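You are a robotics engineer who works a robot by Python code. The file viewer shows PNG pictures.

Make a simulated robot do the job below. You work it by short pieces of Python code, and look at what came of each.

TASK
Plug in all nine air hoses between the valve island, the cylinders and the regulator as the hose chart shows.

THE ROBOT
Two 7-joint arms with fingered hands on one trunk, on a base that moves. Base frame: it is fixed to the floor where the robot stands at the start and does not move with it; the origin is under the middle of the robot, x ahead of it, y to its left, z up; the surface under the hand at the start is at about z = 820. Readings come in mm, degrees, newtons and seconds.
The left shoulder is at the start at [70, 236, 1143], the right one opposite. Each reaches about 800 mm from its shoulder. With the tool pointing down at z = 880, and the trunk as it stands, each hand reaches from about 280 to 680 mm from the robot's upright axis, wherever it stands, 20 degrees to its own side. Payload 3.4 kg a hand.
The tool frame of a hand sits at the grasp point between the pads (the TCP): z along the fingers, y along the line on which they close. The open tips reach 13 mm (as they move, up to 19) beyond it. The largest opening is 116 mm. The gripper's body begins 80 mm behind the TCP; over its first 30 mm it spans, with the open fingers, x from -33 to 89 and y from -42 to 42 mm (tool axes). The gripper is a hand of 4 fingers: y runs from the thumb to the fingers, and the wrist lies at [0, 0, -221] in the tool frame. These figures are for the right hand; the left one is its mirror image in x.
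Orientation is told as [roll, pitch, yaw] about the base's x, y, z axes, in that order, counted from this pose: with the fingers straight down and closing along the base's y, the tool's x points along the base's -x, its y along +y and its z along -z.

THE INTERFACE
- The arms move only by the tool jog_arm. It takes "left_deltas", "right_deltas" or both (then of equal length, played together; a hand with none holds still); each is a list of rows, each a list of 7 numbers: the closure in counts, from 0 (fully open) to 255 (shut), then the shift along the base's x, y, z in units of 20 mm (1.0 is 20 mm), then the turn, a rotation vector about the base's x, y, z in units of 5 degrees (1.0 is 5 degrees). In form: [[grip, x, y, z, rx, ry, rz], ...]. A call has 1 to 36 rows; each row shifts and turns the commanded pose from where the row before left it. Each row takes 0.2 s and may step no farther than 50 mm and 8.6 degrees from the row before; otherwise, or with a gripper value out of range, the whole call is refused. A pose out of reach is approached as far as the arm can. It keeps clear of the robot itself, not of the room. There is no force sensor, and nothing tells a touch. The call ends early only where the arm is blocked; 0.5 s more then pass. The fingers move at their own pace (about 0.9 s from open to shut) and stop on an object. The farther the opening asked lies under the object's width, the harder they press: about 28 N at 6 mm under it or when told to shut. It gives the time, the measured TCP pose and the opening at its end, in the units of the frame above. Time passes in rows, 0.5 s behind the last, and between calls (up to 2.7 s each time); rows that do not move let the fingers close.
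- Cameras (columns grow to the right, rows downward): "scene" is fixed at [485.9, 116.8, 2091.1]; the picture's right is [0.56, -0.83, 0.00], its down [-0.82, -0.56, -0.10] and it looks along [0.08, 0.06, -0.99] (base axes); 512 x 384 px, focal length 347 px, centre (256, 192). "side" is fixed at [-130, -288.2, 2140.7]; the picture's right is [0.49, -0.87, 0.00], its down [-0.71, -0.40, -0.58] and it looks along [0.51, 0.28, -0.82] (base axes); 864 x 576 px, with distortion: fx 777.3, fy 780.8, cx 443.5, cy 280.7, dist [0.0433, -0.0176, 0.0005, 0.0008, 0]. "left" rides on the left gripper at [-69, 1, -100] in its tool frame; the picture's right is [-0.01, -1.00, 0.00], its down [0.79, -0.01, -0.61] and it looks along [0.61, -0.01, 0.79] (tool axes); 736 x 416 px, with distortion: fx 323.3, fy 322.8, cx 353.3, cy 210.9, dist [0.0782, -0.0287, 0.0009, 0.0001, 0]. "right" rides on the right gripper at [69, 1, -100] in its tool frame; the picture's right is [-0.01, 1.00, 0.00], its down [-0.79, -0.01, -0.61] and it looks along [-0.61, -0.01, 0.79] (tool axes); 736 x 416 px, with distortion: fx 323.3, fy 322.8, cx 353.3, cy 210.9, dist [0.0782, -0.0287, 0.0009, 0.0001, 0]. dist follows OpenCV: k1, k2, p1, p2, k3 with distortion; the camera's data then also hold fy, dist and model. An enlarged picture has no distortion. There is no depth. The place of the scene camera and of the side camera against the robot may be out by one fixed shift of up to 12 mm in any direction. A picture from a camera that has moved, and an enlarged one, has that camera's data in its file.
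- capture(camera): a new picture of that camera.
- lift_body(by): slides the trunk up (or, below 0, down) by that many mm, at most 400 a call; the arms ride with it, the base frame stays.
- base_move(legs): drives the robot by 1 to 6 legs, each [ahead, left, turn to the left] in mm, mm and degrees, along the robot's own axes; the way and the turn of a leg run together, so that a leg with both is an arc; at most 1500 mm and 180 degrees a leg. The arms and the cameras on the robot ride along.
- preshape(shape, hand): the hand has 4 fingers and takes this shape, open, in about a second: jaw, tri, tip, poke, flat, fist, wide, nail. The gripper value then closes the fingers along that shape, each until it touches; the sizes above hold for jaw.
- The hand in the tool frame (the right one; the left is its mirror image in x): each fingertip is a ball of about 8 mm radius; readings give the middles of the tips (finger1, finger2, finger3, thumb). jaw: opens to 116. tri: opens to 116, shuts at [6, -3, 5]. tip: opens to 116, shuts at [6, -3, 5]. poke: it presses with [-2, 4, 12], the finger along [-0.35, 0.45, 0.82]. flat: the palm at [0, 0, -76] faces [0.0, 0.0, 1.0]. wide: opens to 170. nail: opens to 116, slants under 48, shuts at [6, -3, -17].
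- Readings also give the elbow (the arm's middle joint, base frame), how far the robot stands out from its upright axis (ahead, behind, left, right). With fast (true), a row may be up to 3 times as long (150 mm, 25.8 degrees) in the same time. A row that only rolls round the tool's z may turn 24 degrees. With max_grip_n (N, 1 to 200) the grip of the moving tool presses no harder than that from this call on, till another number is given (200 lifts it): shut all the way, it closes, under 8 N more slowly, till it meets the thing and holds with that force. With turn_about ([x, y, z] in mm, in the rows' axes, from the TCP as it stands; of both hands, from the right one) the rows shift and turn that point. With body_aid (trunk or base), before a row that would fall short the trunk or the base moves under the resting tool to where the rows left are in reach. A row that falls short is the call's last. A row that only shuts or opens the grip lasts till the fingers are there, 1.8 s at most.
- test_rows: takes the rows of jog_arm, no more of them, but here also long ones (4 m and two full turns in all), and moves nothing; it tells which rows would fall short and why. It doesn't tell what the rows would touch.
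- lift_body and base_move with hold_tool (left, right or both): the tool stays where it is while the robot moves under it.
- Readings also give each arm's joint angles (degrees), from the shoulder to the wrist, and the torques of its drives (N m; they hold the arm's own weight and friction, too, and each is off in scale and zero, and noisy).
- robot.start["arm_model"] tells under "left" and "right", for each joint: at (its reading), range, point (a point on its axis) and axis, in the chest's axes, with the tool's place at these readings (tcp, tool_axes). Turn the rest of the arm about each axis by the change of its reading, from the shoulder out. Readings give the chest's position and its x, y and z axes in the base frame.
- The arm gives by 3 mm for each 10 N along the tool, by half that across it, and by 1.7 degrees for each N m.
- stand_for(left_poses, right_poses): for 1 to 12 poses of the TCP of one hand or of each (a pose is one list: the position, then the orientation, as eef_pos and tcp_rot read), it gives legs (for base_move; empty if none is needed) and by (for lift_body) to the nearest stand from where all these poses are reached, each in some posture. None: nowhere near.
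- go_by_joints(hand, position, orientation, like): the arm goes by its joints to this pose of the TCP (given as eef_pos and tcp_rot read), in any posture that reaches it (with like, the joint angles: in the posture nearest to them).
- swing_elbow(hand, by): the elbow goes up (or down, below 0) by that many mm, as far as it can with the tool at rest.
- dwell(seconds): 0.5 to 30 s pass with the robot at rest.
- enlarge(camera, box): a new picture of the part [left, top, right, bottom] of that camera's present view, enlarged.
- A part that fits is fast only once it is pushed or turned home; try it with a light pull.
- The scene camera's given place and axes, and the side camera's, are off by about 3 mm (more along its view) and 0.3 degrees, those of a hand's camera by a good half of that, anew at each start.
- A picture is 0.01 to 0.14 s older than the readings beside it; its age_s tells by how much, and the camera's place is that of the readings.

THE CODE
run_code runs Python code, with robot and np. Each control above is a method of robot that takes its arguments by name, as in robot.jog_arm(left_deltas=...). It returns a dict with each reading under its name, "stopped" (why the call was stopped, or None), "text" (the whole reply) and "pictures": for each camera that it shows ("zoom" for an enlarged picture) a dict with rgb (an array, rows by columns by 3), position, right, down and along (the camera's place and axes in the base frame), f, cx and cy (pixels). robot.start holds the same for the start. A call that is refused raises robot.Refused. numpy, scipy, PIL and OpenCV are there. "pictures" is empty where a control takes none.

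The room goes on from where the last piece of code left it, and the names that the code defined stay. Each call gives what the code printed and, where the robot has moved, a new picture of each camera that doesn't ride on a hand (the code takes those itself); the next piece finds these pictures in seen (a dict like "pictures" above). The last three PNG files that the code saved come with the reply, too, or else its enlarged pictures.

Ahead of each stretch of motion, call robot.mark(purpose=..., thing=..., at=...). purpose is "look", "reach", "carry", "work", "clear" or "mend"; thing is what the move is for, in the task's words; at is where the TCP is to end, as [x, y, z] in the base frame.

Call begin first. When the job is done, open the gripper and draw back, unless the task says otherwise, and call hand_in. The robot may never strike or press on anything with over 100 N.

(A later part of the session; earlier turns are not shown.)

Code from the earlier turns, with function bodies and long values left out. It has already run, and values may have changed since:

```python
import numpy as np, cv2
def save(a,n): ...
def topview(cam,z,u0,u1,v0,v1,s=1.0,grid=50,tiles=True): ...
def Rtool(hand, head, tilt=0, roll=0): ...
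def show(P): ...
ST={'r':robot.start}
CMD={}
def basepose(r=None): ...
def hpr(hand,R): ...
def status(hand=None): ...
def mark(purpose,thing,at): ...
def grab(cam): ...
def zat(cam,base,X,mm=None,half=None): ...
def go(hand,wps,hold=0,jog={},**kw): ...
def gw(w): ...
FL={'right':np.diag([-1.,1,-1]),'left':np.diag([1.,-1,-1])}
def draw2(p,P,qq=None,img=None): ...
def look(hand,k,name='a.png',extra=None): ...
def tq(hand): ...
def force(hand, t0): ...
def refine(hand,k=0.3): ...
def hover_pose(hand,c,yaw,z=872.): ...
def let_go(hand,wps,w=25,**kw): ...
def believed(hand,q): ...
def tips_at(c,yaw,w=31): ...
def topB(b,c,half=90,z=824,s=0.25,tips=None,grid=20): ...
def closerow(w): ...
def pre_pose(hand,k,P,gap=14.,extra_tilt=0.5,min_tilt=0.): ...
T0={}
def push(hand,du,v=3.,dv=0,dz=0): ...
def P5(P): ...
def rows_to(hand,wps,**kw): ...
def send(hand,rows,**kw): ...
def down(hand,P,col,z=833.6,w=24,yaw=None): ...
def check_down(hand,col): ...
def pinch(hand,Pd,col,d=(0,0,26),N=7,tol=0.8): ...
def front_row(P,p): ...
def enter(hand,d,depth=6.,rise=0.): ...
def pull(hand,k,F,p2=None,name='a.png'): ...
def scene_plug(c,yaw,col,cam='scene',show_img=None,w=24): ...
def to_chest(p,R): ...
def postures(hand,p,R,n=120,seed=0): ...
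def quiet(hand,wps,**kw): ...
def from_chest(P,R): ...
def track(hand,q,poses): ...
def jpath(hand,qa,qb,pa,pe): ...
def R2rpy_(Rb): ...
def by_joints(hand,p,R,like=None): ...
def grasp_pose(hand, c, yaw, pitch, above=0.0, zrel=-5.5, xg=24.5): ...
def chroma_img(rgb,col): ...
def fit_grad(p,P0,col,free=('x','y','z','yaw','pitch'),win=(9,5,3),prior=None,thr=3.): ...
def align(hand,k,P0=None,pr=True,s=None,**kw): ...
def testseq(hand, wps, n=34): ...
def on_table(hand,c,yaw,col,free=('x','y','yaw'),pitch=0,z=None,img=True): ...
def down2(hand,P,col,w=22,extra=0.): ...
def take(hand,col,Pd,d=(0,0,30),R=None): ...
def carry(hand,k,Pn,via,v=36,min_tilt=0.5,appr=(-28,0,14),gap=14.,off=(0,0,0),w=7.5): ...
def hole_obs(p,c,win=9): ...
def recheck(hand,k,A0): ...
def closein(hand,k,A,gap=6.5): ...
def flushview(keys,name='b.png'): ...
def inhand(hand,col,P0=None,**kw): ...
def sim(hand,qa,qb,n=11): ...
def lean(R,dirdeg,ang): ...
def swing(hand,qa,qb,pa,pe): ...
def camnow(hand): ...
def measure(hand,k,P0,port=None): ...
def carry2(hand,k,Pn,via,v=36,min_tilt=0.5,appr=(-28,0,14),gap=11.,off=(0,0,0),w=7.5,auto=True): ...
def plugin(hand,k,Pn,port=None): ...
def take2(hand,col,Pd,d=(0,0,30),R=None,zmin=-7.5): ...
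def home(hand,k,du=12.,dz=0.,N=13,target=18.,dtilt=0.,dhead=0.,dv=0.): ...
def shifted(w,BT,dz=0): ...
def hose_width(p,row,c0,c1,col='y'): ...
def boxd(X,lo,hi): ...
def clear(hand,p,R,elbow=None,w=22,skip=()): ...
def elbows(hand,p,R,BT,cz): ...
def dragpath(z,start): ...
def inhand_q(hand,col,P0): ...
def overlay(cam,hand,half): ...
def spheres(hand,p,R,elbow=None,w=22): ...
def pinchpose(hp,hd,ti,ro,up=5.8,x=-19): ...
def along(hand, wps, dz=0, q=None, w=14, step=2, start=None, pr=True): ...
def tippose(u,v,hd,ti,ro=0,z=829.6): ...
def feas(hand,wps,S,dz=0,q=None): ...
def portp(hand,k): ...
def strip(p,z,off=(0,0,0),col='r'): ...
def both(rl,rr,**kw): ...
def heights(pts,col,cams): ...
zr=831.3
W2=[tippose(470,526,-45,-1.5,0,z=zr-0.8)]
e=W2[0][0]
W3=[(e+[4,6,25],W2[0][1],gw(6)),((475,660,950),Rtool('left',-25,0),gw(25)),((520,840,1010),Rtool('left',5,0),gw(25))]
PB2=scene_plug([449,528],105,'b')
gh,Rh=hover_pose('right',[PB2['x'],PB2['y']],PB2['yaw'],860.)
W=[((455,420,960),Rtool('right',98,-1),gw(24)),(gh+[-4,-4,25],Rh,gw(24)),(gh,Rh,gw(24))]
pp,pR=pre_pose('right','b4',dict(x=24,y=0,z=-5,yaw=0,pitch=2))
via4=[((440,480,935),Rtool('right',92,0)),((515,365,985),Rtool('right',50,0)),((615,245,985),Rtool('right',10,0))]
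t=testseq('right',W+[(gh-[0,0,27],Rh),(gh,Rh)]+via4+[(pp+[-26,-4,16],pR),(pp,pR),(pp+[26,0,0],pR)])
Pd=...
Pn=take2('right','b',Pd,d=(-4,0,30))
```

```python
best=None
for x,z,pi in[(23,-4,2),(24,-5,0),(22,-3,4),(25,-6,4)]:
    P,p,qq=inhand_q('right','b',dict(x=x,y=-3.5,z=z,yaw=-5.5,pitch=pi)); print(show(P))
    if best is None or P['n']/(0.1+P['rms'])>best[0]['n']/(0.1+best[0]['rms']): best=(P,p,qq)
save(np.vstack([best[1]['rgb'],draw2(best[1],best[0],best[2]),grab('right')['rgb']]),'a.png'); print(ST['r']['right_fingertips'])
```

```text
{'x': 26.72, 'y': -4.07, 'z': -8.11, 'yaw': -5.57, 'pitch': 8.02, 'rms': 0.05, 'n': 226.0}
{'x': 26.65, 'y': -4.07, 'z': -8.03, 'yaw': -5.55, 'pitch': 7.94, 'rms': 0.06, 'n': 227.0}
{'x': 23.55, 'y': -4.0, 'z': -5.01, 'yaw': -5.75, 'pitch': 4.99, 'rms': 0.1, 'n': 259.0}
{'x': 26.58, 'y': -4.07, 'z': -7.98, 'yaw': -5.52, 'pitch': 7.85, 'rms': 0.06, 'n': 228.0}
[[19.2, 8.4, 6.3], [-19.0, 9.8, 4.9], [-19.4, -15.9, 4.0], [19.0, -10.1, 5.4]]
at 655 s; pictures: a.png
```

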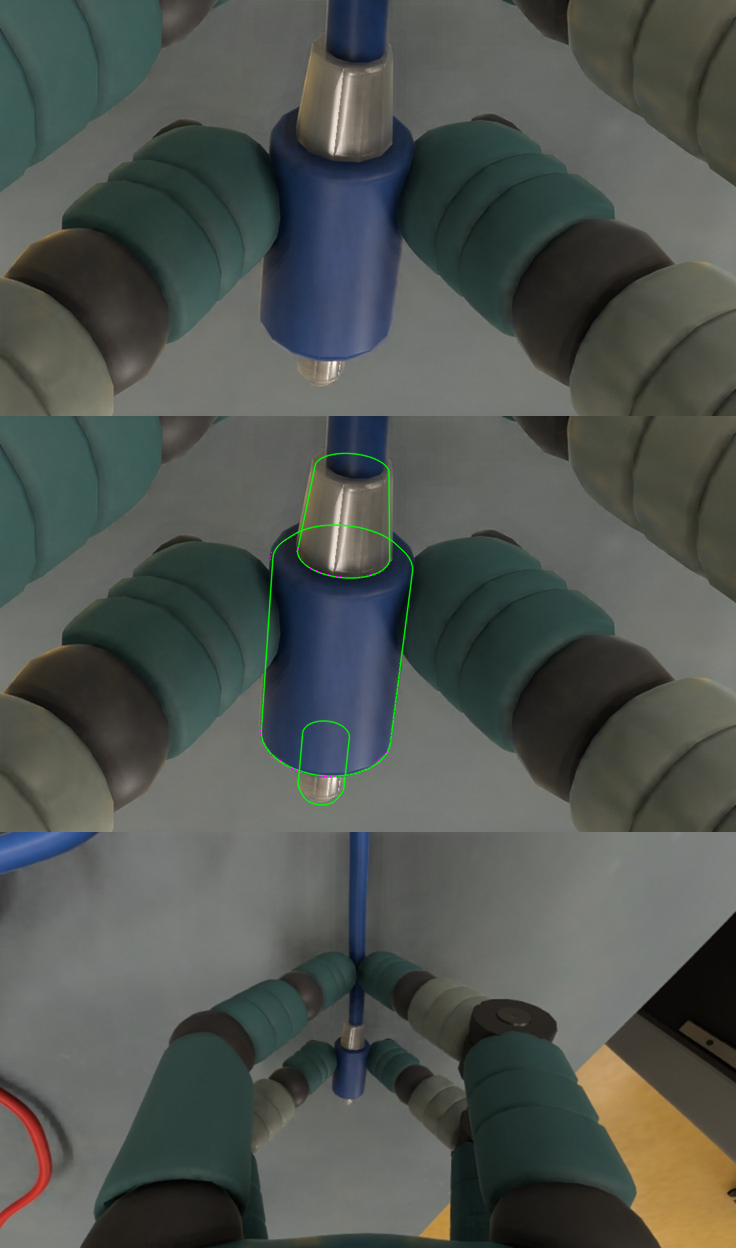

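```python
Pn=dict(x=23.55,y=-4.0,z=-5.0,yaw=-5.75,pitch=4.5)
carry2('right','b4',Pn,via4,v=36,w=8.0,min_tilt=-4,appr=(-26,-4,16),auto=False)
for x,z,pi in[(23,-4,2),(24,-5,0),(22,-3,4),(25,-6,4)]:
    P,p,qq=inhand_q('right','b',dict(x=x,y=-3.5,z=z,yaw=-5.5,pitch=pi)); print(show(P))
A=measure('right','b4',Pn); save(A['img'],'a.png'); print(ST['r']['right_fingertips'])
save(topview('scene',826,380,800,20,640,s=0.7,tiles=4),'b.png')
```

```text
t 659.2 stopped None base [191.3 465.2   6.9] chest z 1312.3
right [698.2 209.4 933. ] head,tilt,roll [ 6.  -4.5  0.2] w 0.1 err [-0.9 -0.2 -0.9] q [63, 57, -81, 88, 78, -80, -58] elbow [ 468.   47. 1238.]
{'x': 22.79, 'y': -3.97, 'z': -4.61, 'yaw': -4.98, 'pitch': 3.08, 'rms': 0.06, 'n': 253.0}
{'x': 22.8, 'y': -3.97, 'z': -4.62, 'yaw': -4.98, 'pitch': 3.12, 'rms': 0.06, 'n': 254.0}
{'x': 22.8, 'y': -3.97, 'z': -4.62, 'yaw': -4.98, 'pitch': 3.11, 'rms': 0.07, 'n': 253.0}
{'x': 22.79, 'y': -3.97, 'z': -4.61, 'yaw': -4.99, 'pitch': 3.08, 'rms': 0.06, 'n': 254.0}
plug {'x': 22.8, 'y': -3.97, 'z': -4.63, 'yaw': -4.97, 'pitch': 3.1, 'rms': 0.06, 'n': 253.0} axis [ 0.9 -1.5]
port [753.4 205.  926.9] scales [1.0, np.float64(0.995), np.float64(0.985)] d [11.82 -2.92  1.05] t 659.2
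[[19.2, 8.4, 6.3], [-19.4, 9.6, 3.8], [-19.4, -15.9, 4.0], [19.0, -10.1, 5.4]]
at 659 s; pictures: scene, side, a.png, b.png
```

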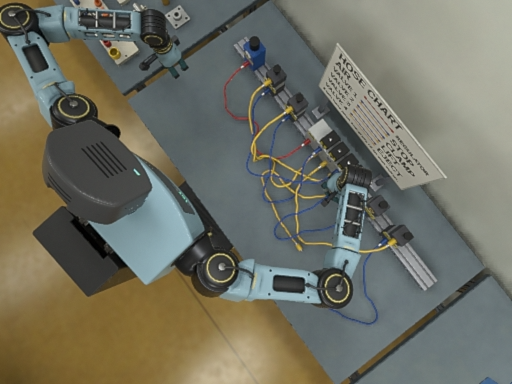

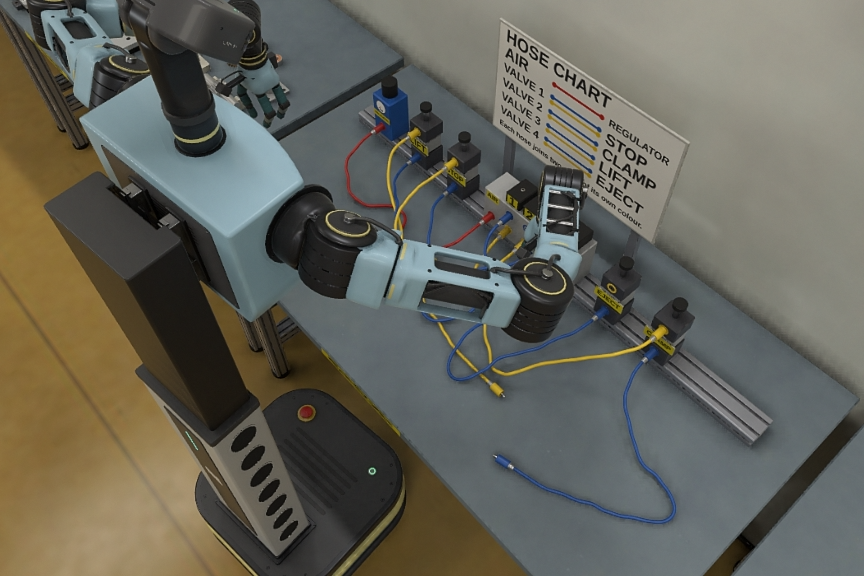

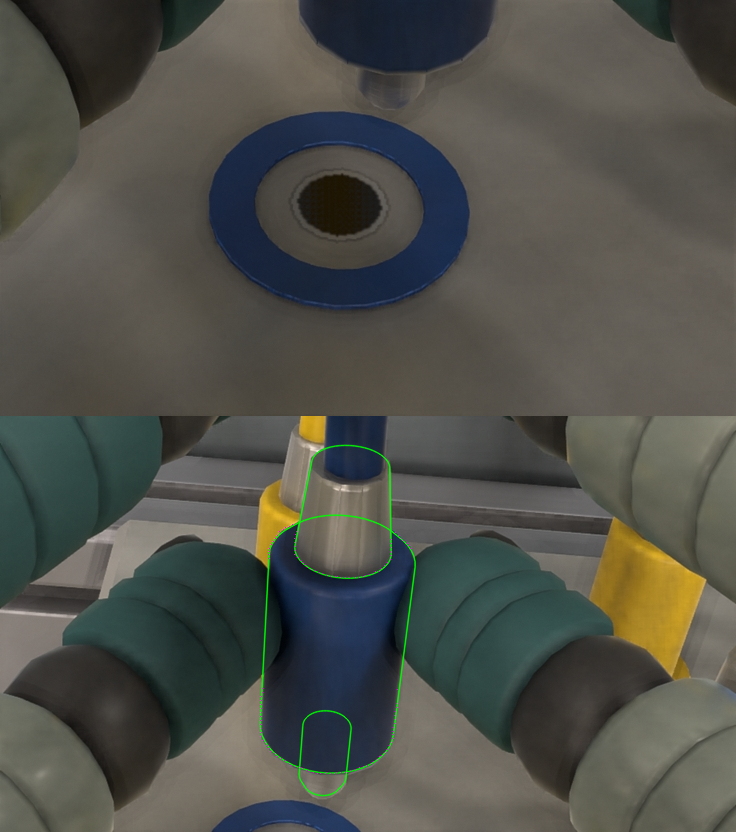

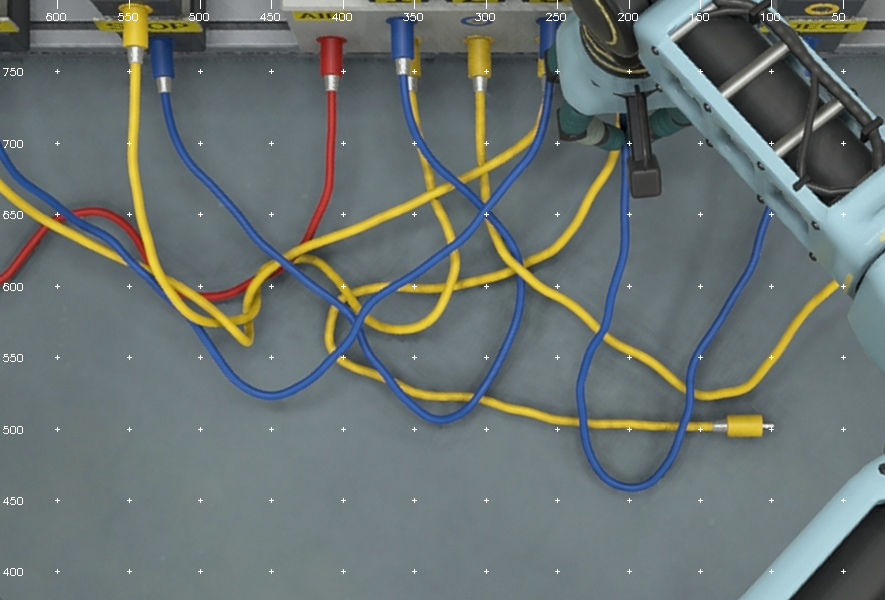

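```python
A=plugin('right','b4',A['P'],A['port'])
```

```text
plug {'x': 22.79, 'y': -3.97, 'z': -4.61, 'yaw': -4.99, 'pitch': 3.11, 'rms': 0.06, 'n': 253.0} axis [ 0.9 -1.5]
port [753.3 205.  927. ] scales [1.0, np.float64(1.005), np.float64(0.995)] d [11.74 -2.92  1.11] t 659.2
plug {'x': 22.95, 'y': -3.96, 'z': -4.82, 'yaw': -5.03, 'pitch': 3.03, 'rms': 0.08, 'n': 254.0} axis [ 1.  -1.5]
port [754.2 204.6 926. ] scales [1.0, np.float64(1.016), np.float64(1.005)] d [6.45 0.04 0.58] t 660.2
t 661.5 stopped None base [191.2 465.2   6.9] chest z 1310.9
right [714.7 206.  934.8] head,tilt,roll [ 6.1 -4.8  0.2] w 0.1 err [-2.6 -0.8 -0.7] q [64, 54, -80, 83, 79, -80, -60] elbow [ 480.   56. 1234.]
[[19.2, 8.4, 6.3], [-19.4, 9.6, 3.8], [-19.4, -15.9, 4.0], [19.0, -10.1, 5.4]] F [6.7 0.4 1. ]
at 662 s; pictures: scene, side, a.png
```

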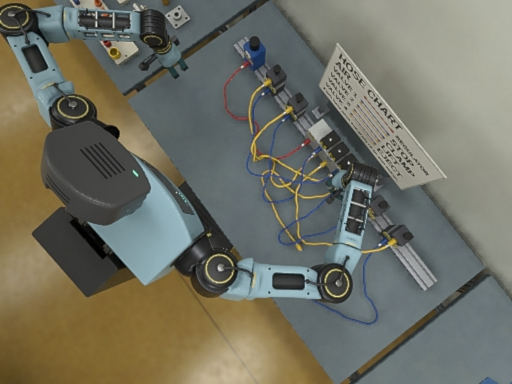

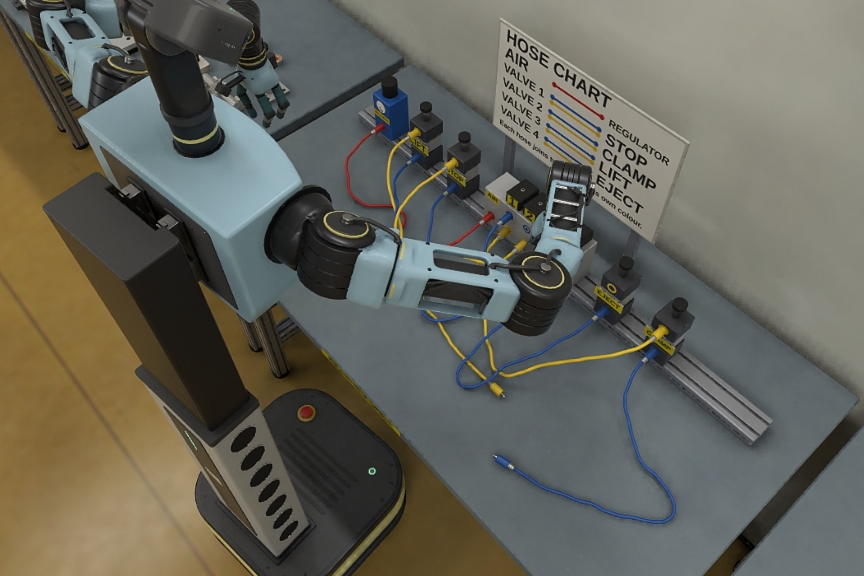

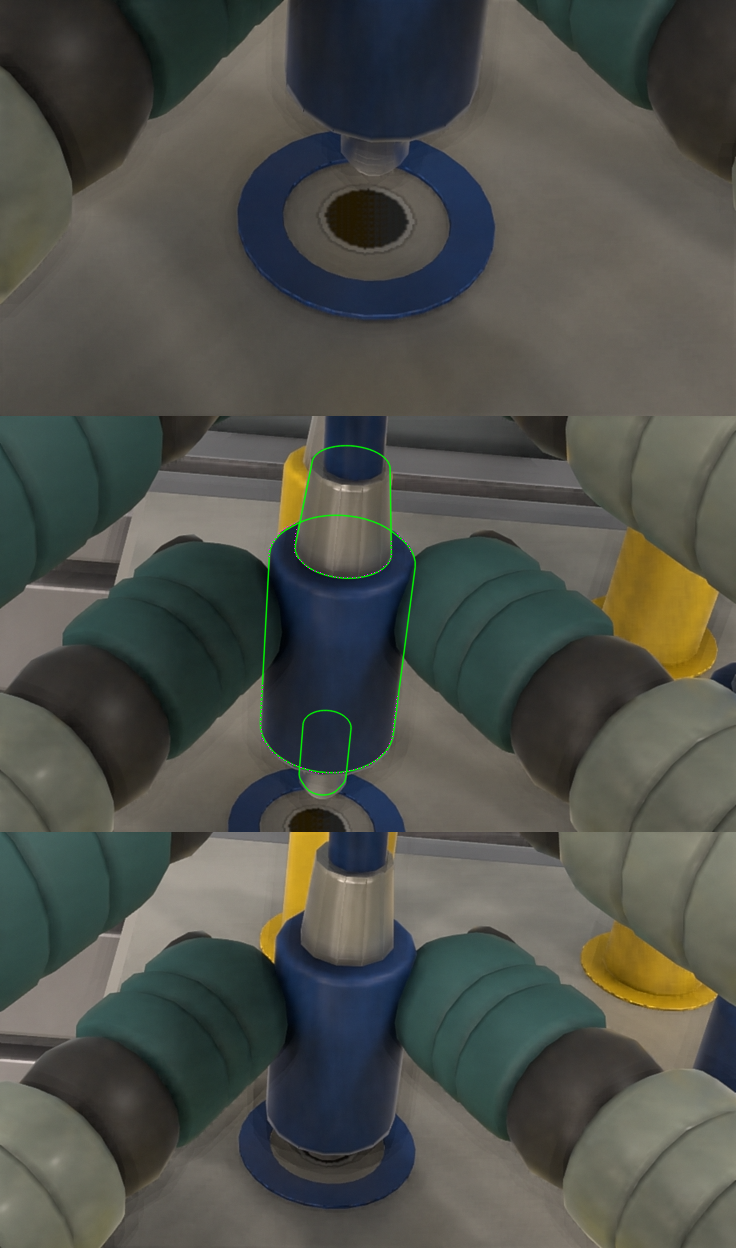

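```python
mark('work','blue hose plug',CMD['right'][0]+[11,0,0])
F,p2=home('right','b4',du=11,dz=-0.7,N=14,target=17,dtilt=2.0,dhead=-1.0)
print(ST['r']['right_fingertips'])
```

```text
home F [17.6  0.8  0.9] [721.  207.1 933.6] [ 5.1 -2.8  0.1]
[[18.6, 7.7, 6.3], [-19.4, 9.6, 3.8], [-18.6, -14.7, 3.6], [19.0, -7.5, 6.0]]
at 663 s; pictures: scene, side, a.png
```

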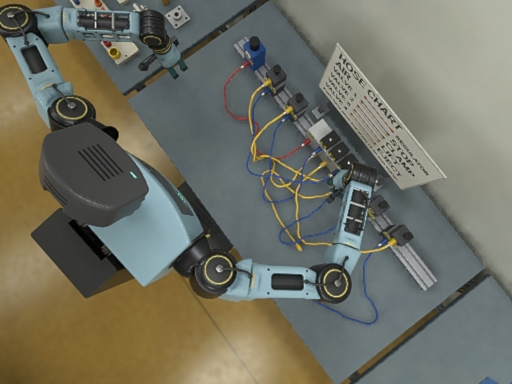

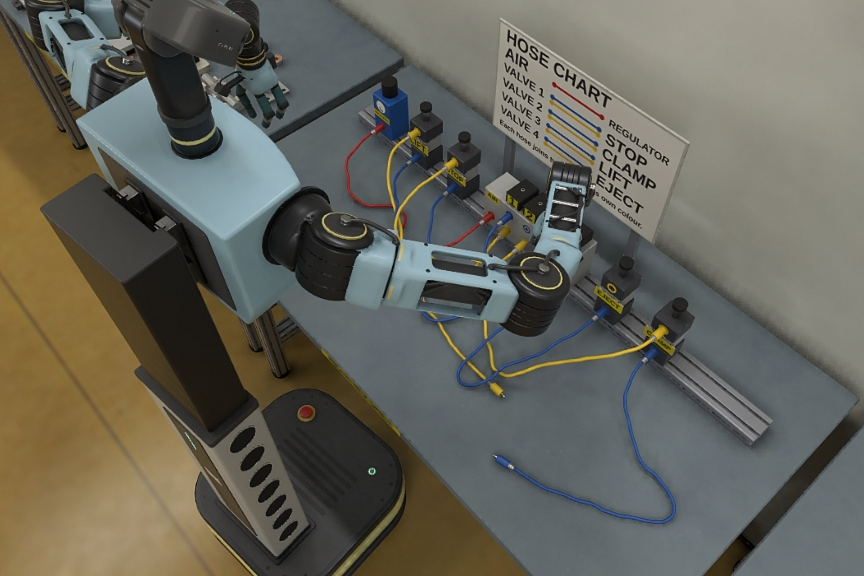

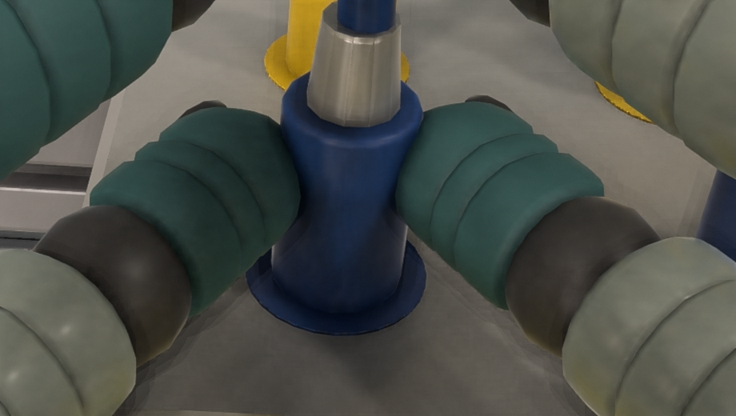

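```python
F2=push('right',-12.0,v=5)
if F2[0]>-2.5: F2=push('right',-(F2[0]+4)/1.9,v=5)
p3,_=look('right','b4 pull',extra=p2['rgb'])
F3=push('right',4.0,v=5)
PY=scene_plug([502,120],-92,'y')
sc=grab('scene'); pz=zat('scene',sc,np.array([505,160,828.]),half=43)
save(topB(pz,[510,160],half=85,z=827,s=0.25,grid=10,tips=tips_at([PY['x'],PY['y']],PY['yaw'],20)),'b.png')
sd=grab('side'); save(zat('side',sd,np.array([520,160,835.]),half=72)['rgb'],'c.png')
```

```text
push -12.0 F [-5.6  1.4  0.2] tcp [719.3 206.3 933.4] None
push 4.0 F [-1.3  0.9  1.9] tcp [719.7 206.1 933.6] None
scene {'x': 502.15, 'y': 119.06, 'z': 828.0, 'yaw': -88.51, 'pitch': 0.0, 'r': 7.5, 'L': 23.7, 'rms': 0.39}
at 665 s; pictures: scene, side, a.png, b.png, c.png
```

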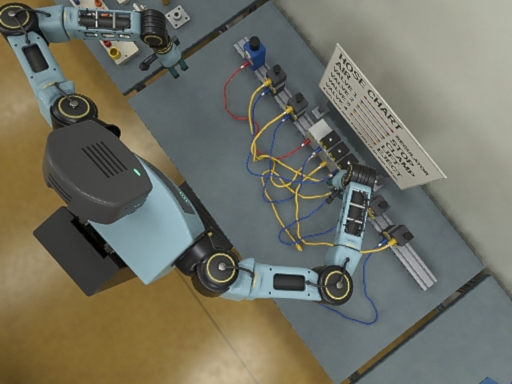

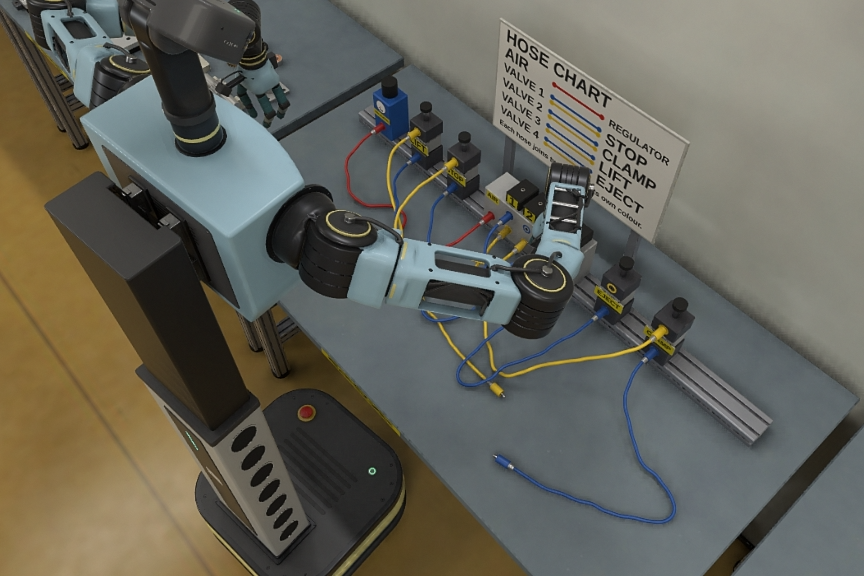

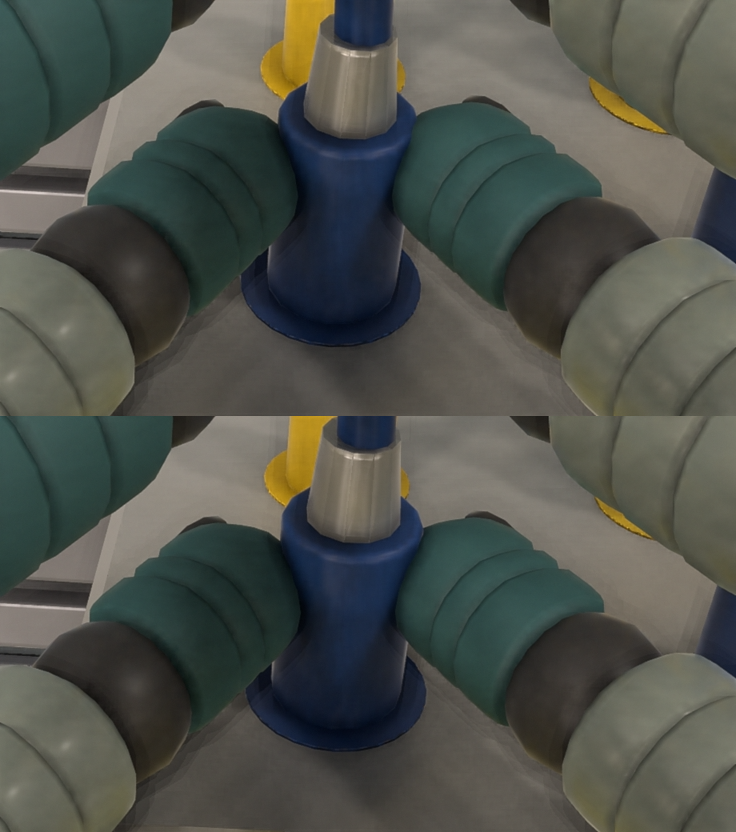

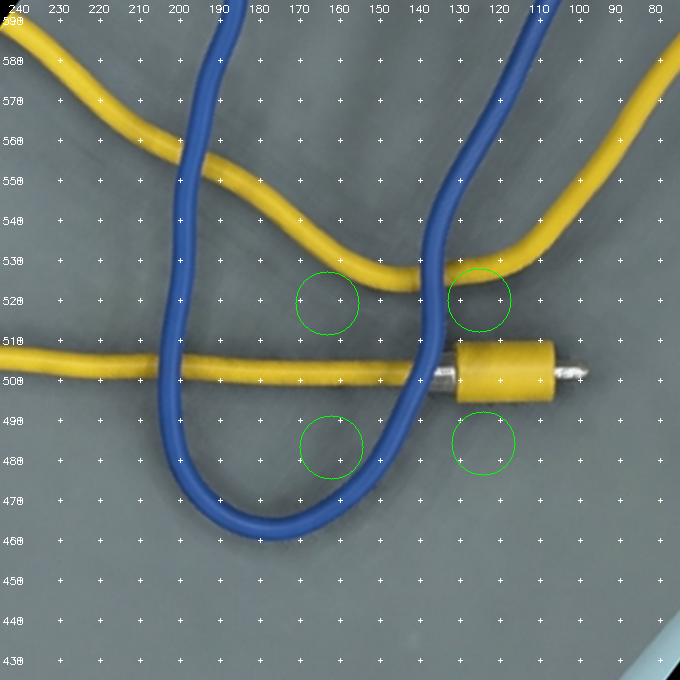

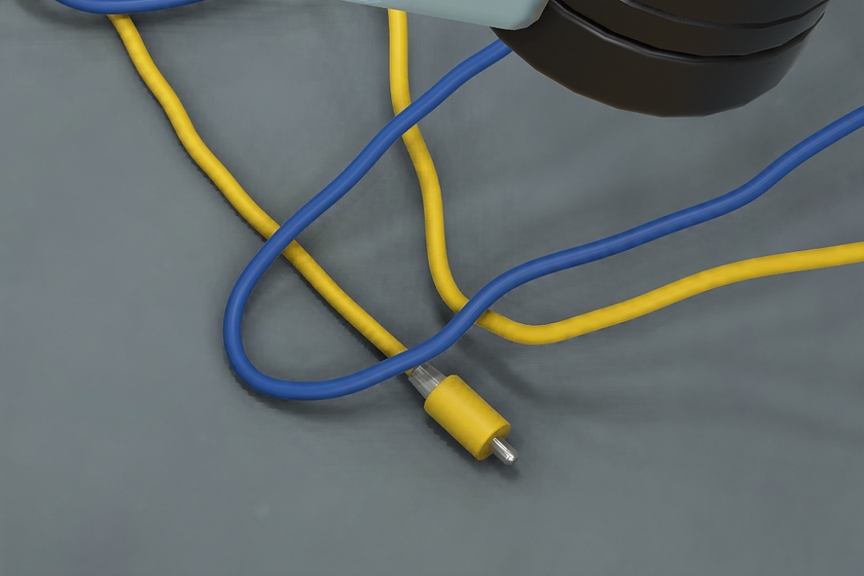

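```python
def tipposeR(u,v,hd,ti,z=829.3):
    R=Rtool('right',hd,ti); M=R@FL['right']; return np.array([u,v,z])-M@np.array([19,0,-5.]),R
p0,Rc=CMD['right']
W=[(p0+[-10,0,24],Rc,gw(25)),((630,190,985),Rtool('right',-15,-3),gw(22)),tipposeR(520,125,-78,-22,z=915)+(gw(18.5),),tipposeR(501,122,-89,-28,z=858)+(gw(18.5),)]
rest=[tipposeR(501,122,-89,-28),tipposeR(405,116,-106,-26),tipposeR(405,116,-106,-1.8)]
print(feas('right',[w_[:2] for w_ in W]+rest,basepose())); t=testseq('right',W+rest); print(t)
if 'every row' in t:
    mark('reach','yellow hose plug',rest[0][0]); let_go('right',W,v=32,blend=12); status('right'); print(refine('right',0.6))
    P=on_table('right',[PY['x'],PY['y']-2],-89,'y'); flushview(['b4','EJECTb','b3'],'b.png')
    b=believed('right',grab('right')); M=rest[0][1]@FL['right']
    save(topB(b,[505,135],half=60,z=827,s=0.2,grid=10,tips=[rest[0][0]+M@[19,y,-5] for y in(17.3,-17.3)]),'c.png')
```

```text
[(0, [65, 57, -79, 89, 78, -81, -56]), (0, [62, 74, -78, 111, 80, -81, -31]), (0, [51, 98, -90, 116, 104, -50, 0]), (0, [46, 94, -98, 108, 118, -36, -10]), (0, [45, 90, -100, 103, 121, -33, -13]), (0, [41, 101, -113, 117, 128, -11, -14]), (0, [63, 95, -129, 128, 38, -41, 79])]
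18 every row is in reach
t 669.2 stopped None base [191.3 465.2   6.9] chest z 1310.6
right [501.5 136.5 870.7] head,tilt,roll [-89.  -28.2   0.3] w 18.7 err [ 0.7  0.1 -0.6] q [44, 95, -96, 108, 119, -35, -11] elbow [ 323.  -35. 1304.]
[ 0.5  0.7 -1.2]
plug {'x': 501.29, 'y': 119.67, 'z': 828.0, 'yaw': -89.35, 'pitch': 0.0, 'rms': 0.04, 'n': 308.0} 
free {'x': 501.28, 'y': 119.87, 'z': 828.66, 'yaw': -89.35, 'pitch': -0.62, 'rms': 0.03, 'n': 317.0}
at 669 s; pictures: scene, side, a.png, b.png, c.png
```

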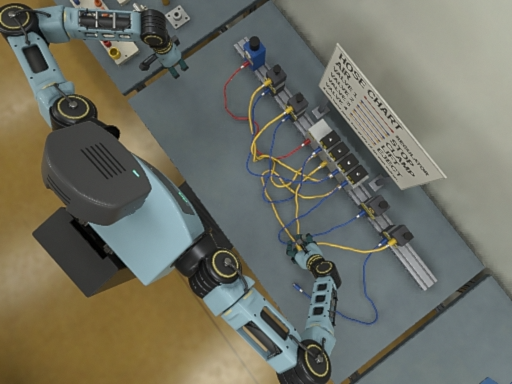

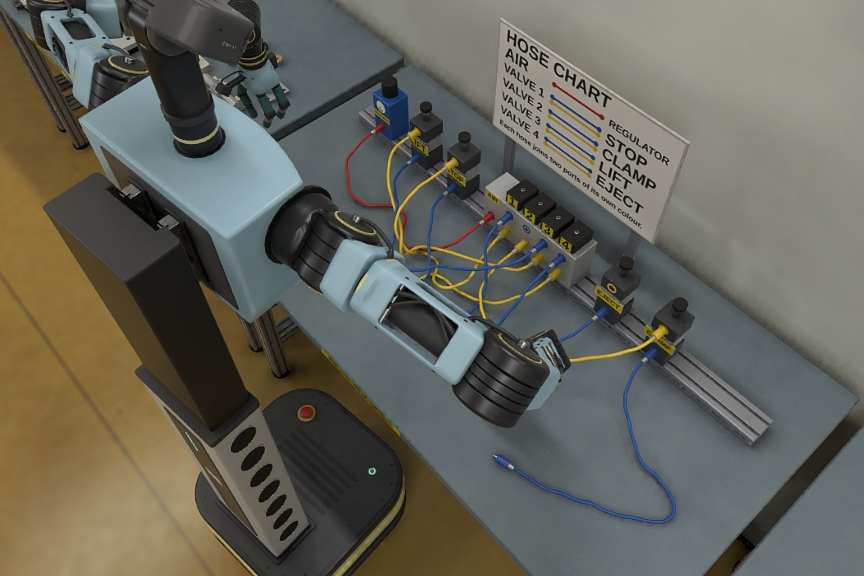

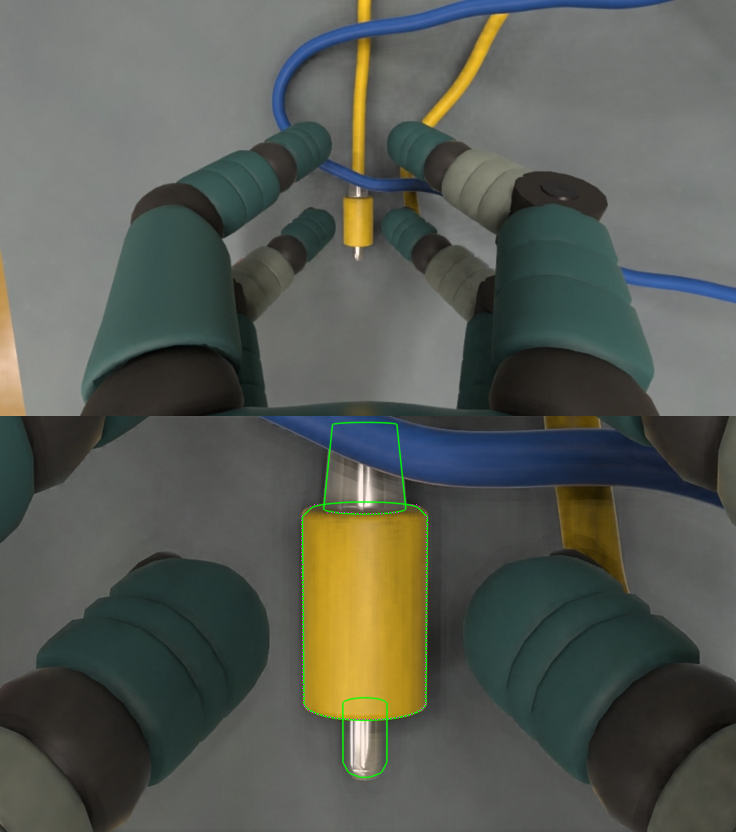

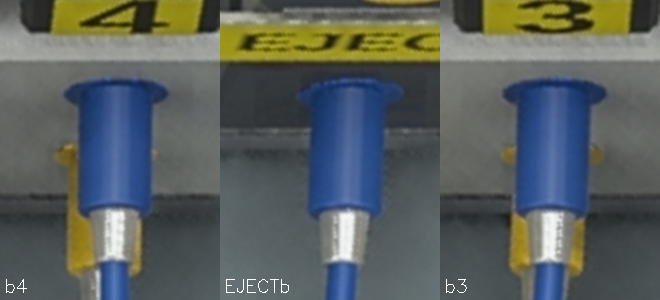

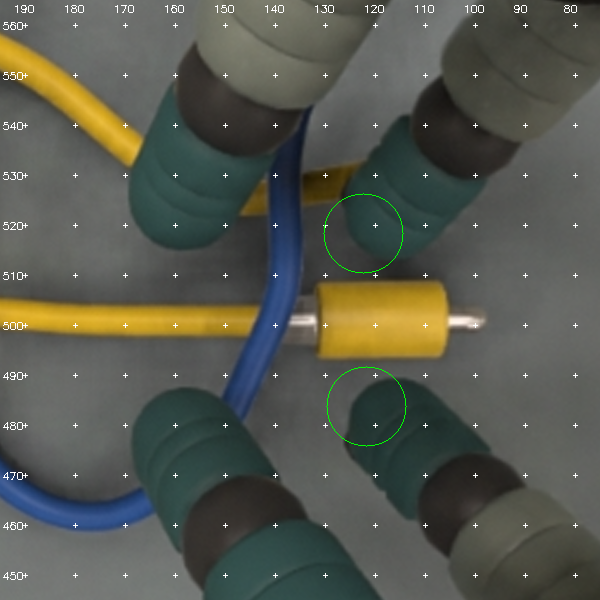

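```python
g1=tipposeR(501.0,122.5,-89.3,-28,z=829.6); T0['right']=tq('right')
mark('reach','yellow hose plug',g1[0]); go('right',[(g1[0]+[0,0,12],g1[1]),g1],v=11,blend=4,ease=False); print(force('right',T0['right']))
im0=grab('right')['rgb']
send('right',[[255.,0,0,0,0,0,0]],max_grip_n=4); ft=np.array(ST['r']['right_fingertips']); print(ft.tolist())
fr=ft[ft[:,0]<0]; gap=abs(fr[0,1]-fr[1,1]); print(gap)
if gap>22:
    W=[tipposeR(495,121,-89.3,-28,z=831.0),tipposeR(450,114,-93,-25,z=831.0),tipposeR(420,110,-97,-18,z=830.6)]
    print(feas('right',W,basepose())); mark('carry','yellow hose plug',W[-1][0]); go('right',W,v=13,w=4,blend=5); status('right')
save(np.vstack([im0,grab('right')['rgb']]),'a.png')
```

```text
[-0.2  0.3 -1.4]
[[19.0, 7.3, 7.1], [-19.4, 12.9, 4.4], [-19.3, -14.6, 4.7], [19.5, -4.3, 6.0]]
27.5
[(0, [42, 91, -98, 104, 121, -32, -13]), (0, [38, 97, -101, 112, 115, -24, -7]), (0, [35, 99, -102, 120, 81, -19, 27])]
t 674.2 stopped None base [191.3 465.2   6.9] chest z 1310.7
right [423.5 124.8 841. ] head,tilt,roll [-96.6 -18.1   0.3] w 0.0 err [ 1.5 -1.6 -0.2] q [31, 100, -99, 120, 83, -17, 26] elbow [ 307.  -33. 1323.]
at 674 s; pictures: scene, side, a.png
```

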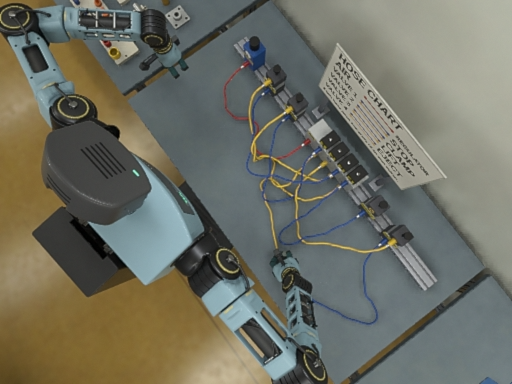

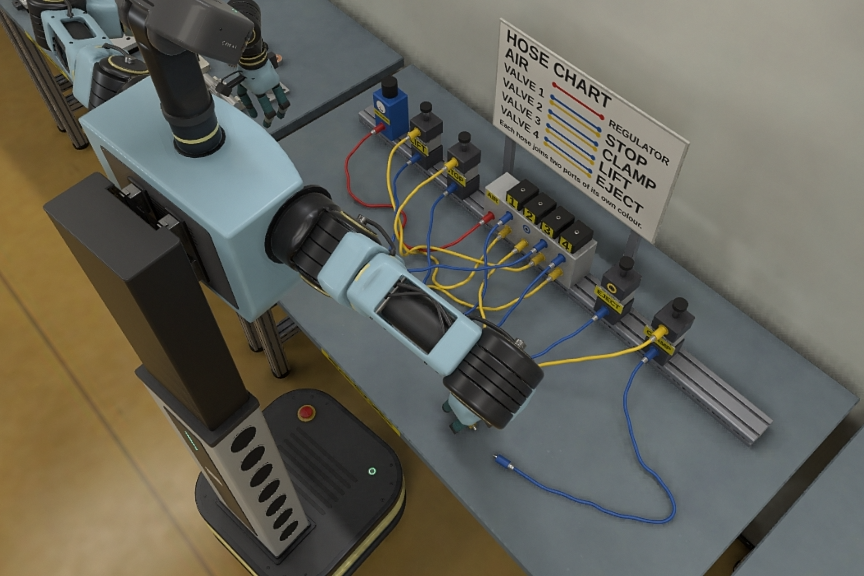

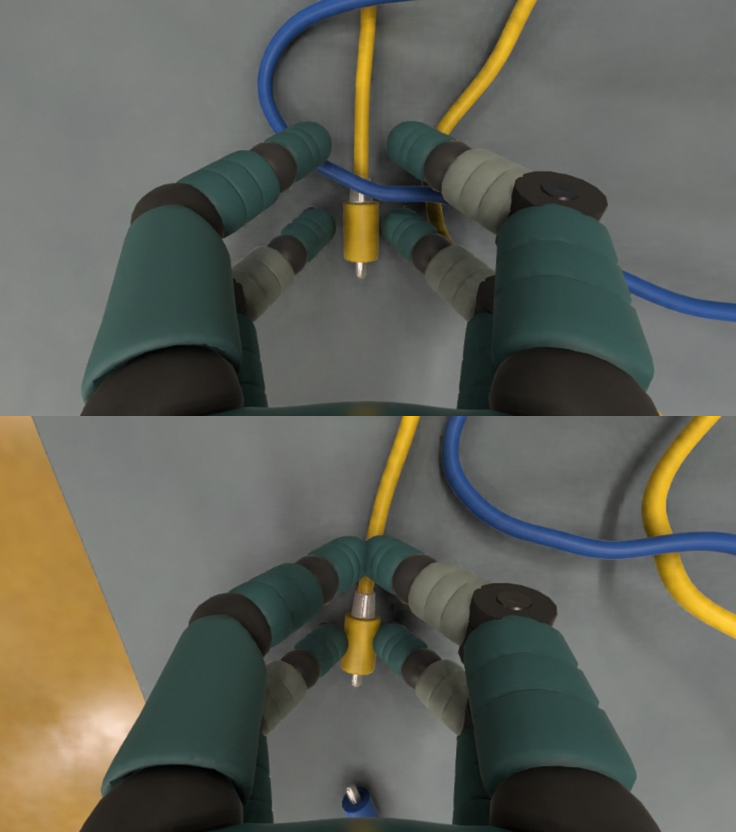

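```python
W=[tipposeR(420.3,111.5,-100,-10,z=829.8)+(gw(23),),tipposeR(420.6,113,-103,-1.8,z=829.2)+(gw(23),)]
rows=[closerow(23)]+rows_to('right',W,g0=gw(23),v=10,w=4.5,blend=2,ease=False); T0['right']=tq('right')
mark('reach','yellow hose plug',W[-1][0]); send('right',rows); status('right')
Pd=check_down('right','y'); print(Pd['dz'])
save(topview('scene',826,380,800,-20,480,s=0.6,tiles=5),'b.png')
```

```text
t 676.4 stopped None base [191.3 465.2   6.9] chest z 1310.6
right [423.7 130.3 836.2] head,tilt,roll [-103.    -2.2    0. ] w 22.5 err [-1.2 -1.   1.4] q [35, 94, -100, 127, 41, -39, 76] elbow [ 319.  -32. 1301.]
down {'x': 22.37, 'y': 0.42, 'z': -6.3, 'yaw': -7.28, 'pitch': 3.17, 'rms': 0.03, 'n': 365.0} z 835.6 F [2.7 2.5 0.5]
-1.280861177930495
at 676 s; pictures: scene, side, a.png, b.png
```

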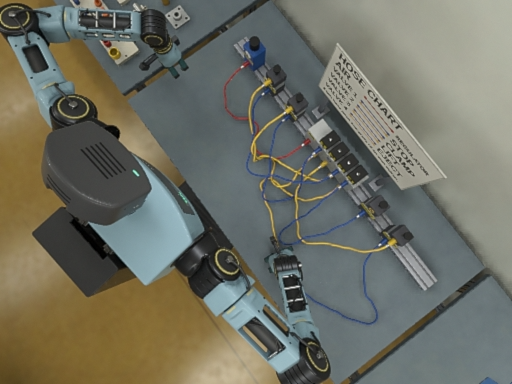

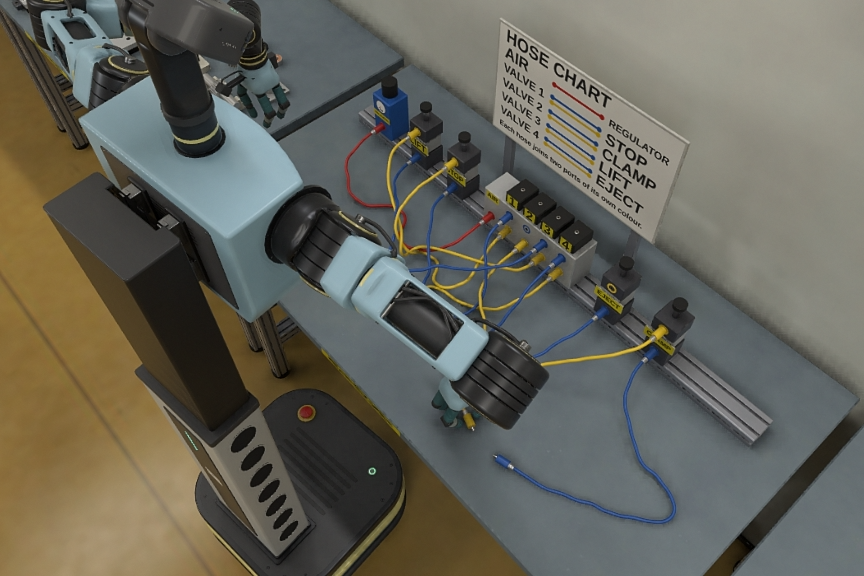

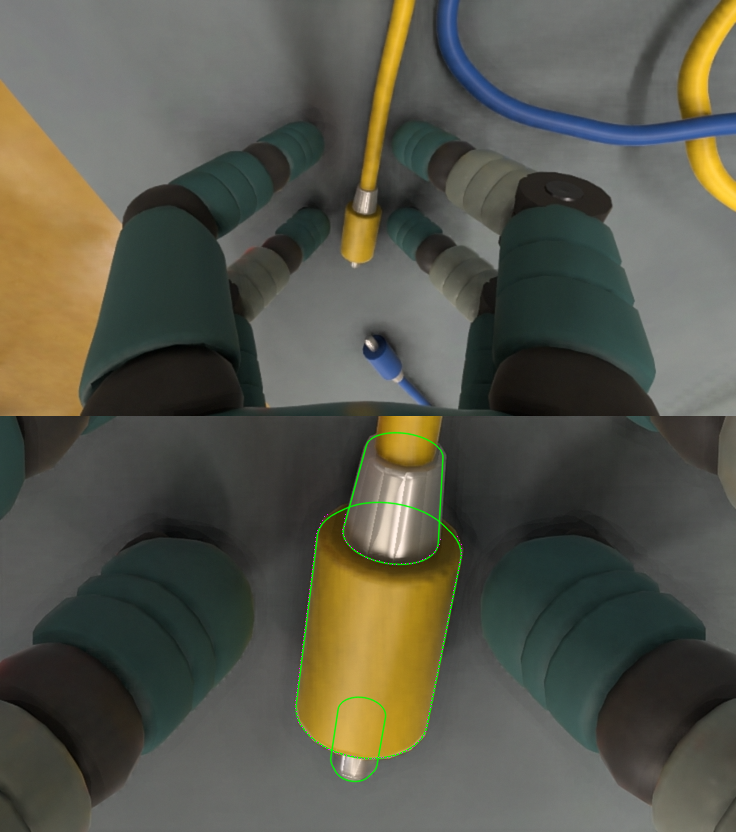

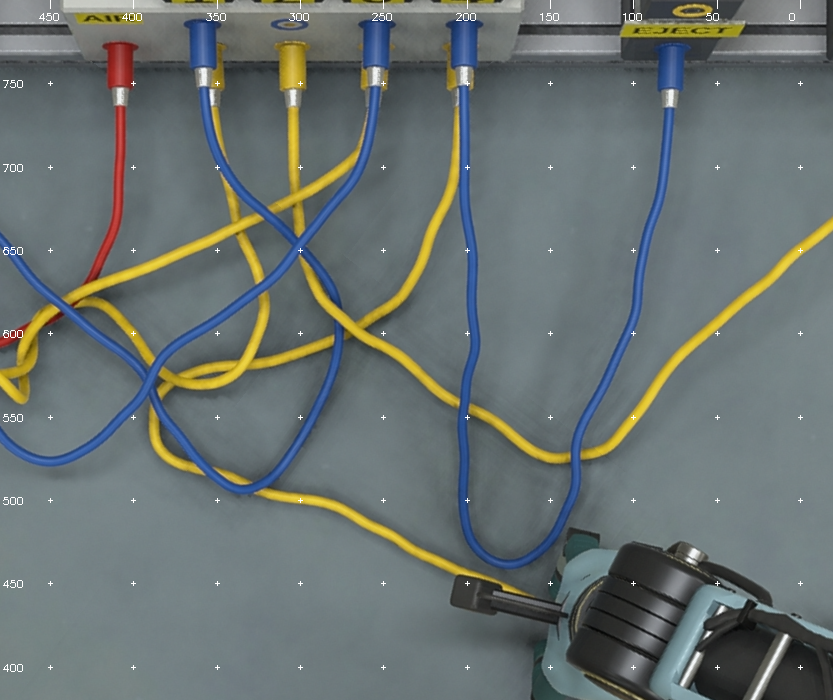

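```python
p0,Rc=CMD['right']; c_=p0+Rc@FL['right']@[Pd['x'],Pd['y'],0]; hd=hpr('right',Rc)[0]+Pd['yaw']
gq,Rq=hover_pose('right',c_[:2],hd,p0[2]-1.2); go('right',[(gq,Rq)],v=6,w=5,ease=False)
Pn=take2('right','y',dict(Pd,y=0,yaw=0),d=(0,-4,30))
if Pn:
    via=[((445,105,908),Rtool('right',-98,0)),((530,100,975),Rtool('right',-55,0)),((615,92,982),Rtool('right',-14,0))]
    pp,pR=pre_pose('right','EJECTy',Pn,min_tilt=-6,gap=11); t=testseq('right',via+[(pp+[-26,0,12],pR),(pp,pR),(pp+[24,0,0],pR)]); print(t)
    if 'every row' in t: A=carry2('right','EJECTy',Pn,via,v=36,w=8.3,min_tilt=-6,appr=(-26,0,12),off=(0,-3,0))
```

```text
closed [[19.0, 8.6, 5.2], [-19.2, 14.2, 5.1], [-18.8, -12.9, 4.6], [18.9, -6.6, 6.3]]
lifted {'x': 24.01, 'y': -0.09, 'z': -4.64, 'yaw': -1.75, 'pitch': 4.16, 'rms': 0.08, 'n': 266.0}
15 every row is in reach
t 684.3 stopped None base [191.3 465.2   6.9] chest z 1311.2
right [698.2  82.1 960. ] head,tilt,roll [ 1.9 -3.8  0.5] w 0.0 err [-0.6 -3.3  0.3] q [55, 69, -68, 83, 81, -81, -72] elbow [ 421.    8. 1250.]
plug {'x': 23.47, 'y': -0.06, 'z': -4.61, 'yaw': -1.4, 'pitch': 2.13, 'rms': 0.06, 'n': 225.0} axis [ 0.6 -1.7]
port [752.9  83.1 953.7] scales [1.0, np.float64(0.978), np.float64(0.99)] d [10.7   0.11  0.57] t 684.3
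t 685.8 stopped None base [191.2 465.2   6.9] chest z 1311.9
right [713.6  83.3 961.2] head,tilt,roll [ 1.9 -4.   0.4] w 0.0 err [-2.5 -2.2  1.2] q [57, 65, -68, 78, 80, -83, -74] elbow [ 436.   22. 1244.]
[[19.0, 8.6, 5.2], [-19.0, 12.7, 4.7], [-19.3, -11.6, 5.2], [18.9, -6.8, 6.9]] F [ 7.  -0.  -0.1]
at 686 s; pictures: scene, side, a.png
```

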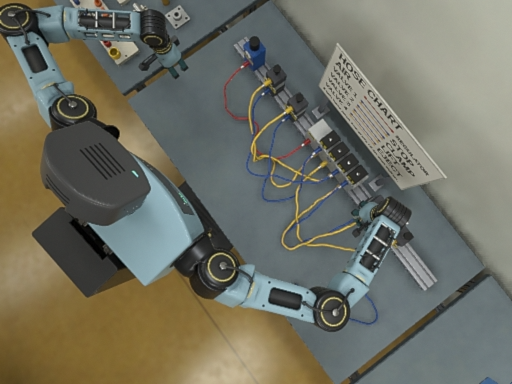

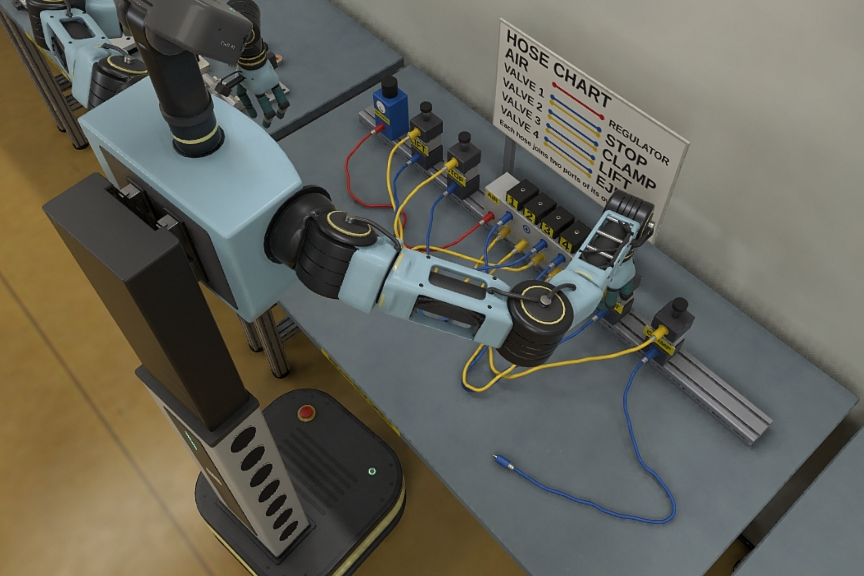

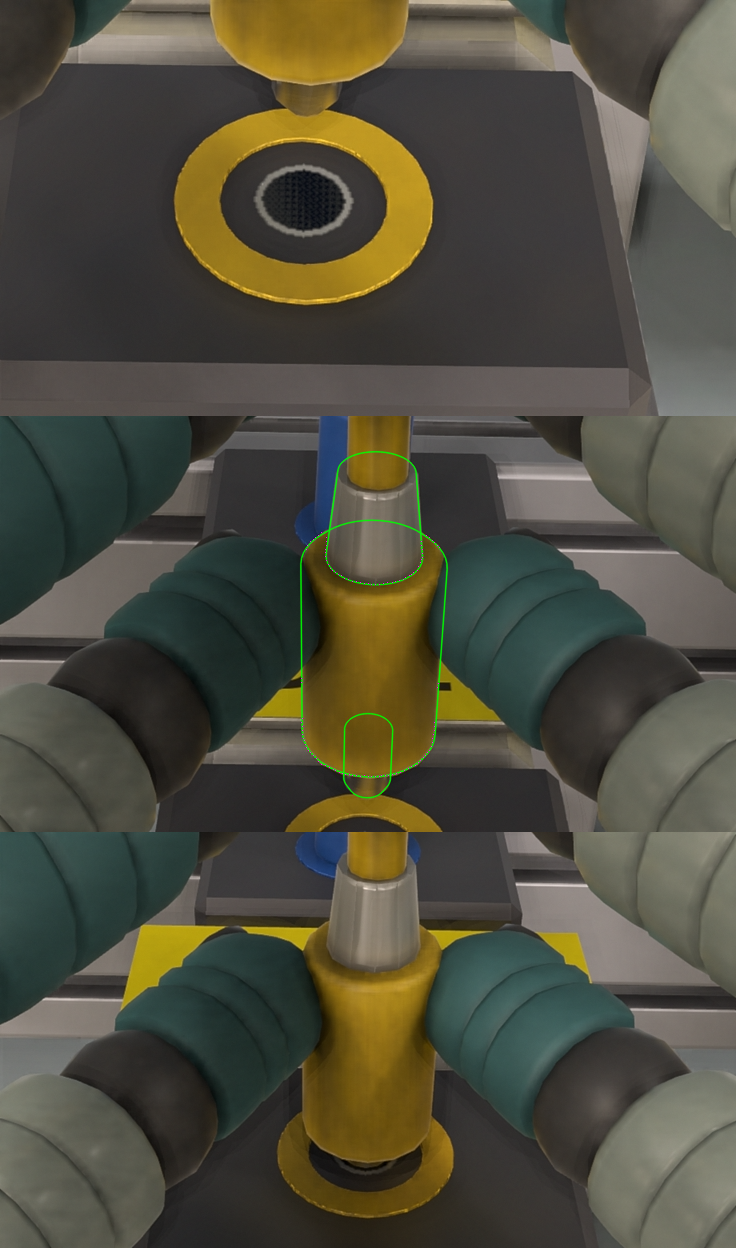

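```python
mark('work','yellow hose plug',CMD['right'][0]+[11,0,0])
F,p2=home('right','EJECTy',du=11,dz=-0.8,N=14,target=17,dtilt=2.0,dhead=-0.5)
print(ST['r']['right_fingertips'])
```

```text
home F [14.4 -0.6 -0.2] [719.4  82.9 959.3] [ 1.4 -2.6  0.4]
push 1.6249999999999998 F [16.6  0.3 -1.6] tcp [720.8  85.2 959.7] None
[[19.3, 7.5, 5.7], [-19.0, 11.5, 3.9], [-19.3, -11.6, 5.2], [19.6, -3.5, 4.6]]
at 688 s; pictures: scene, side, a.png
```

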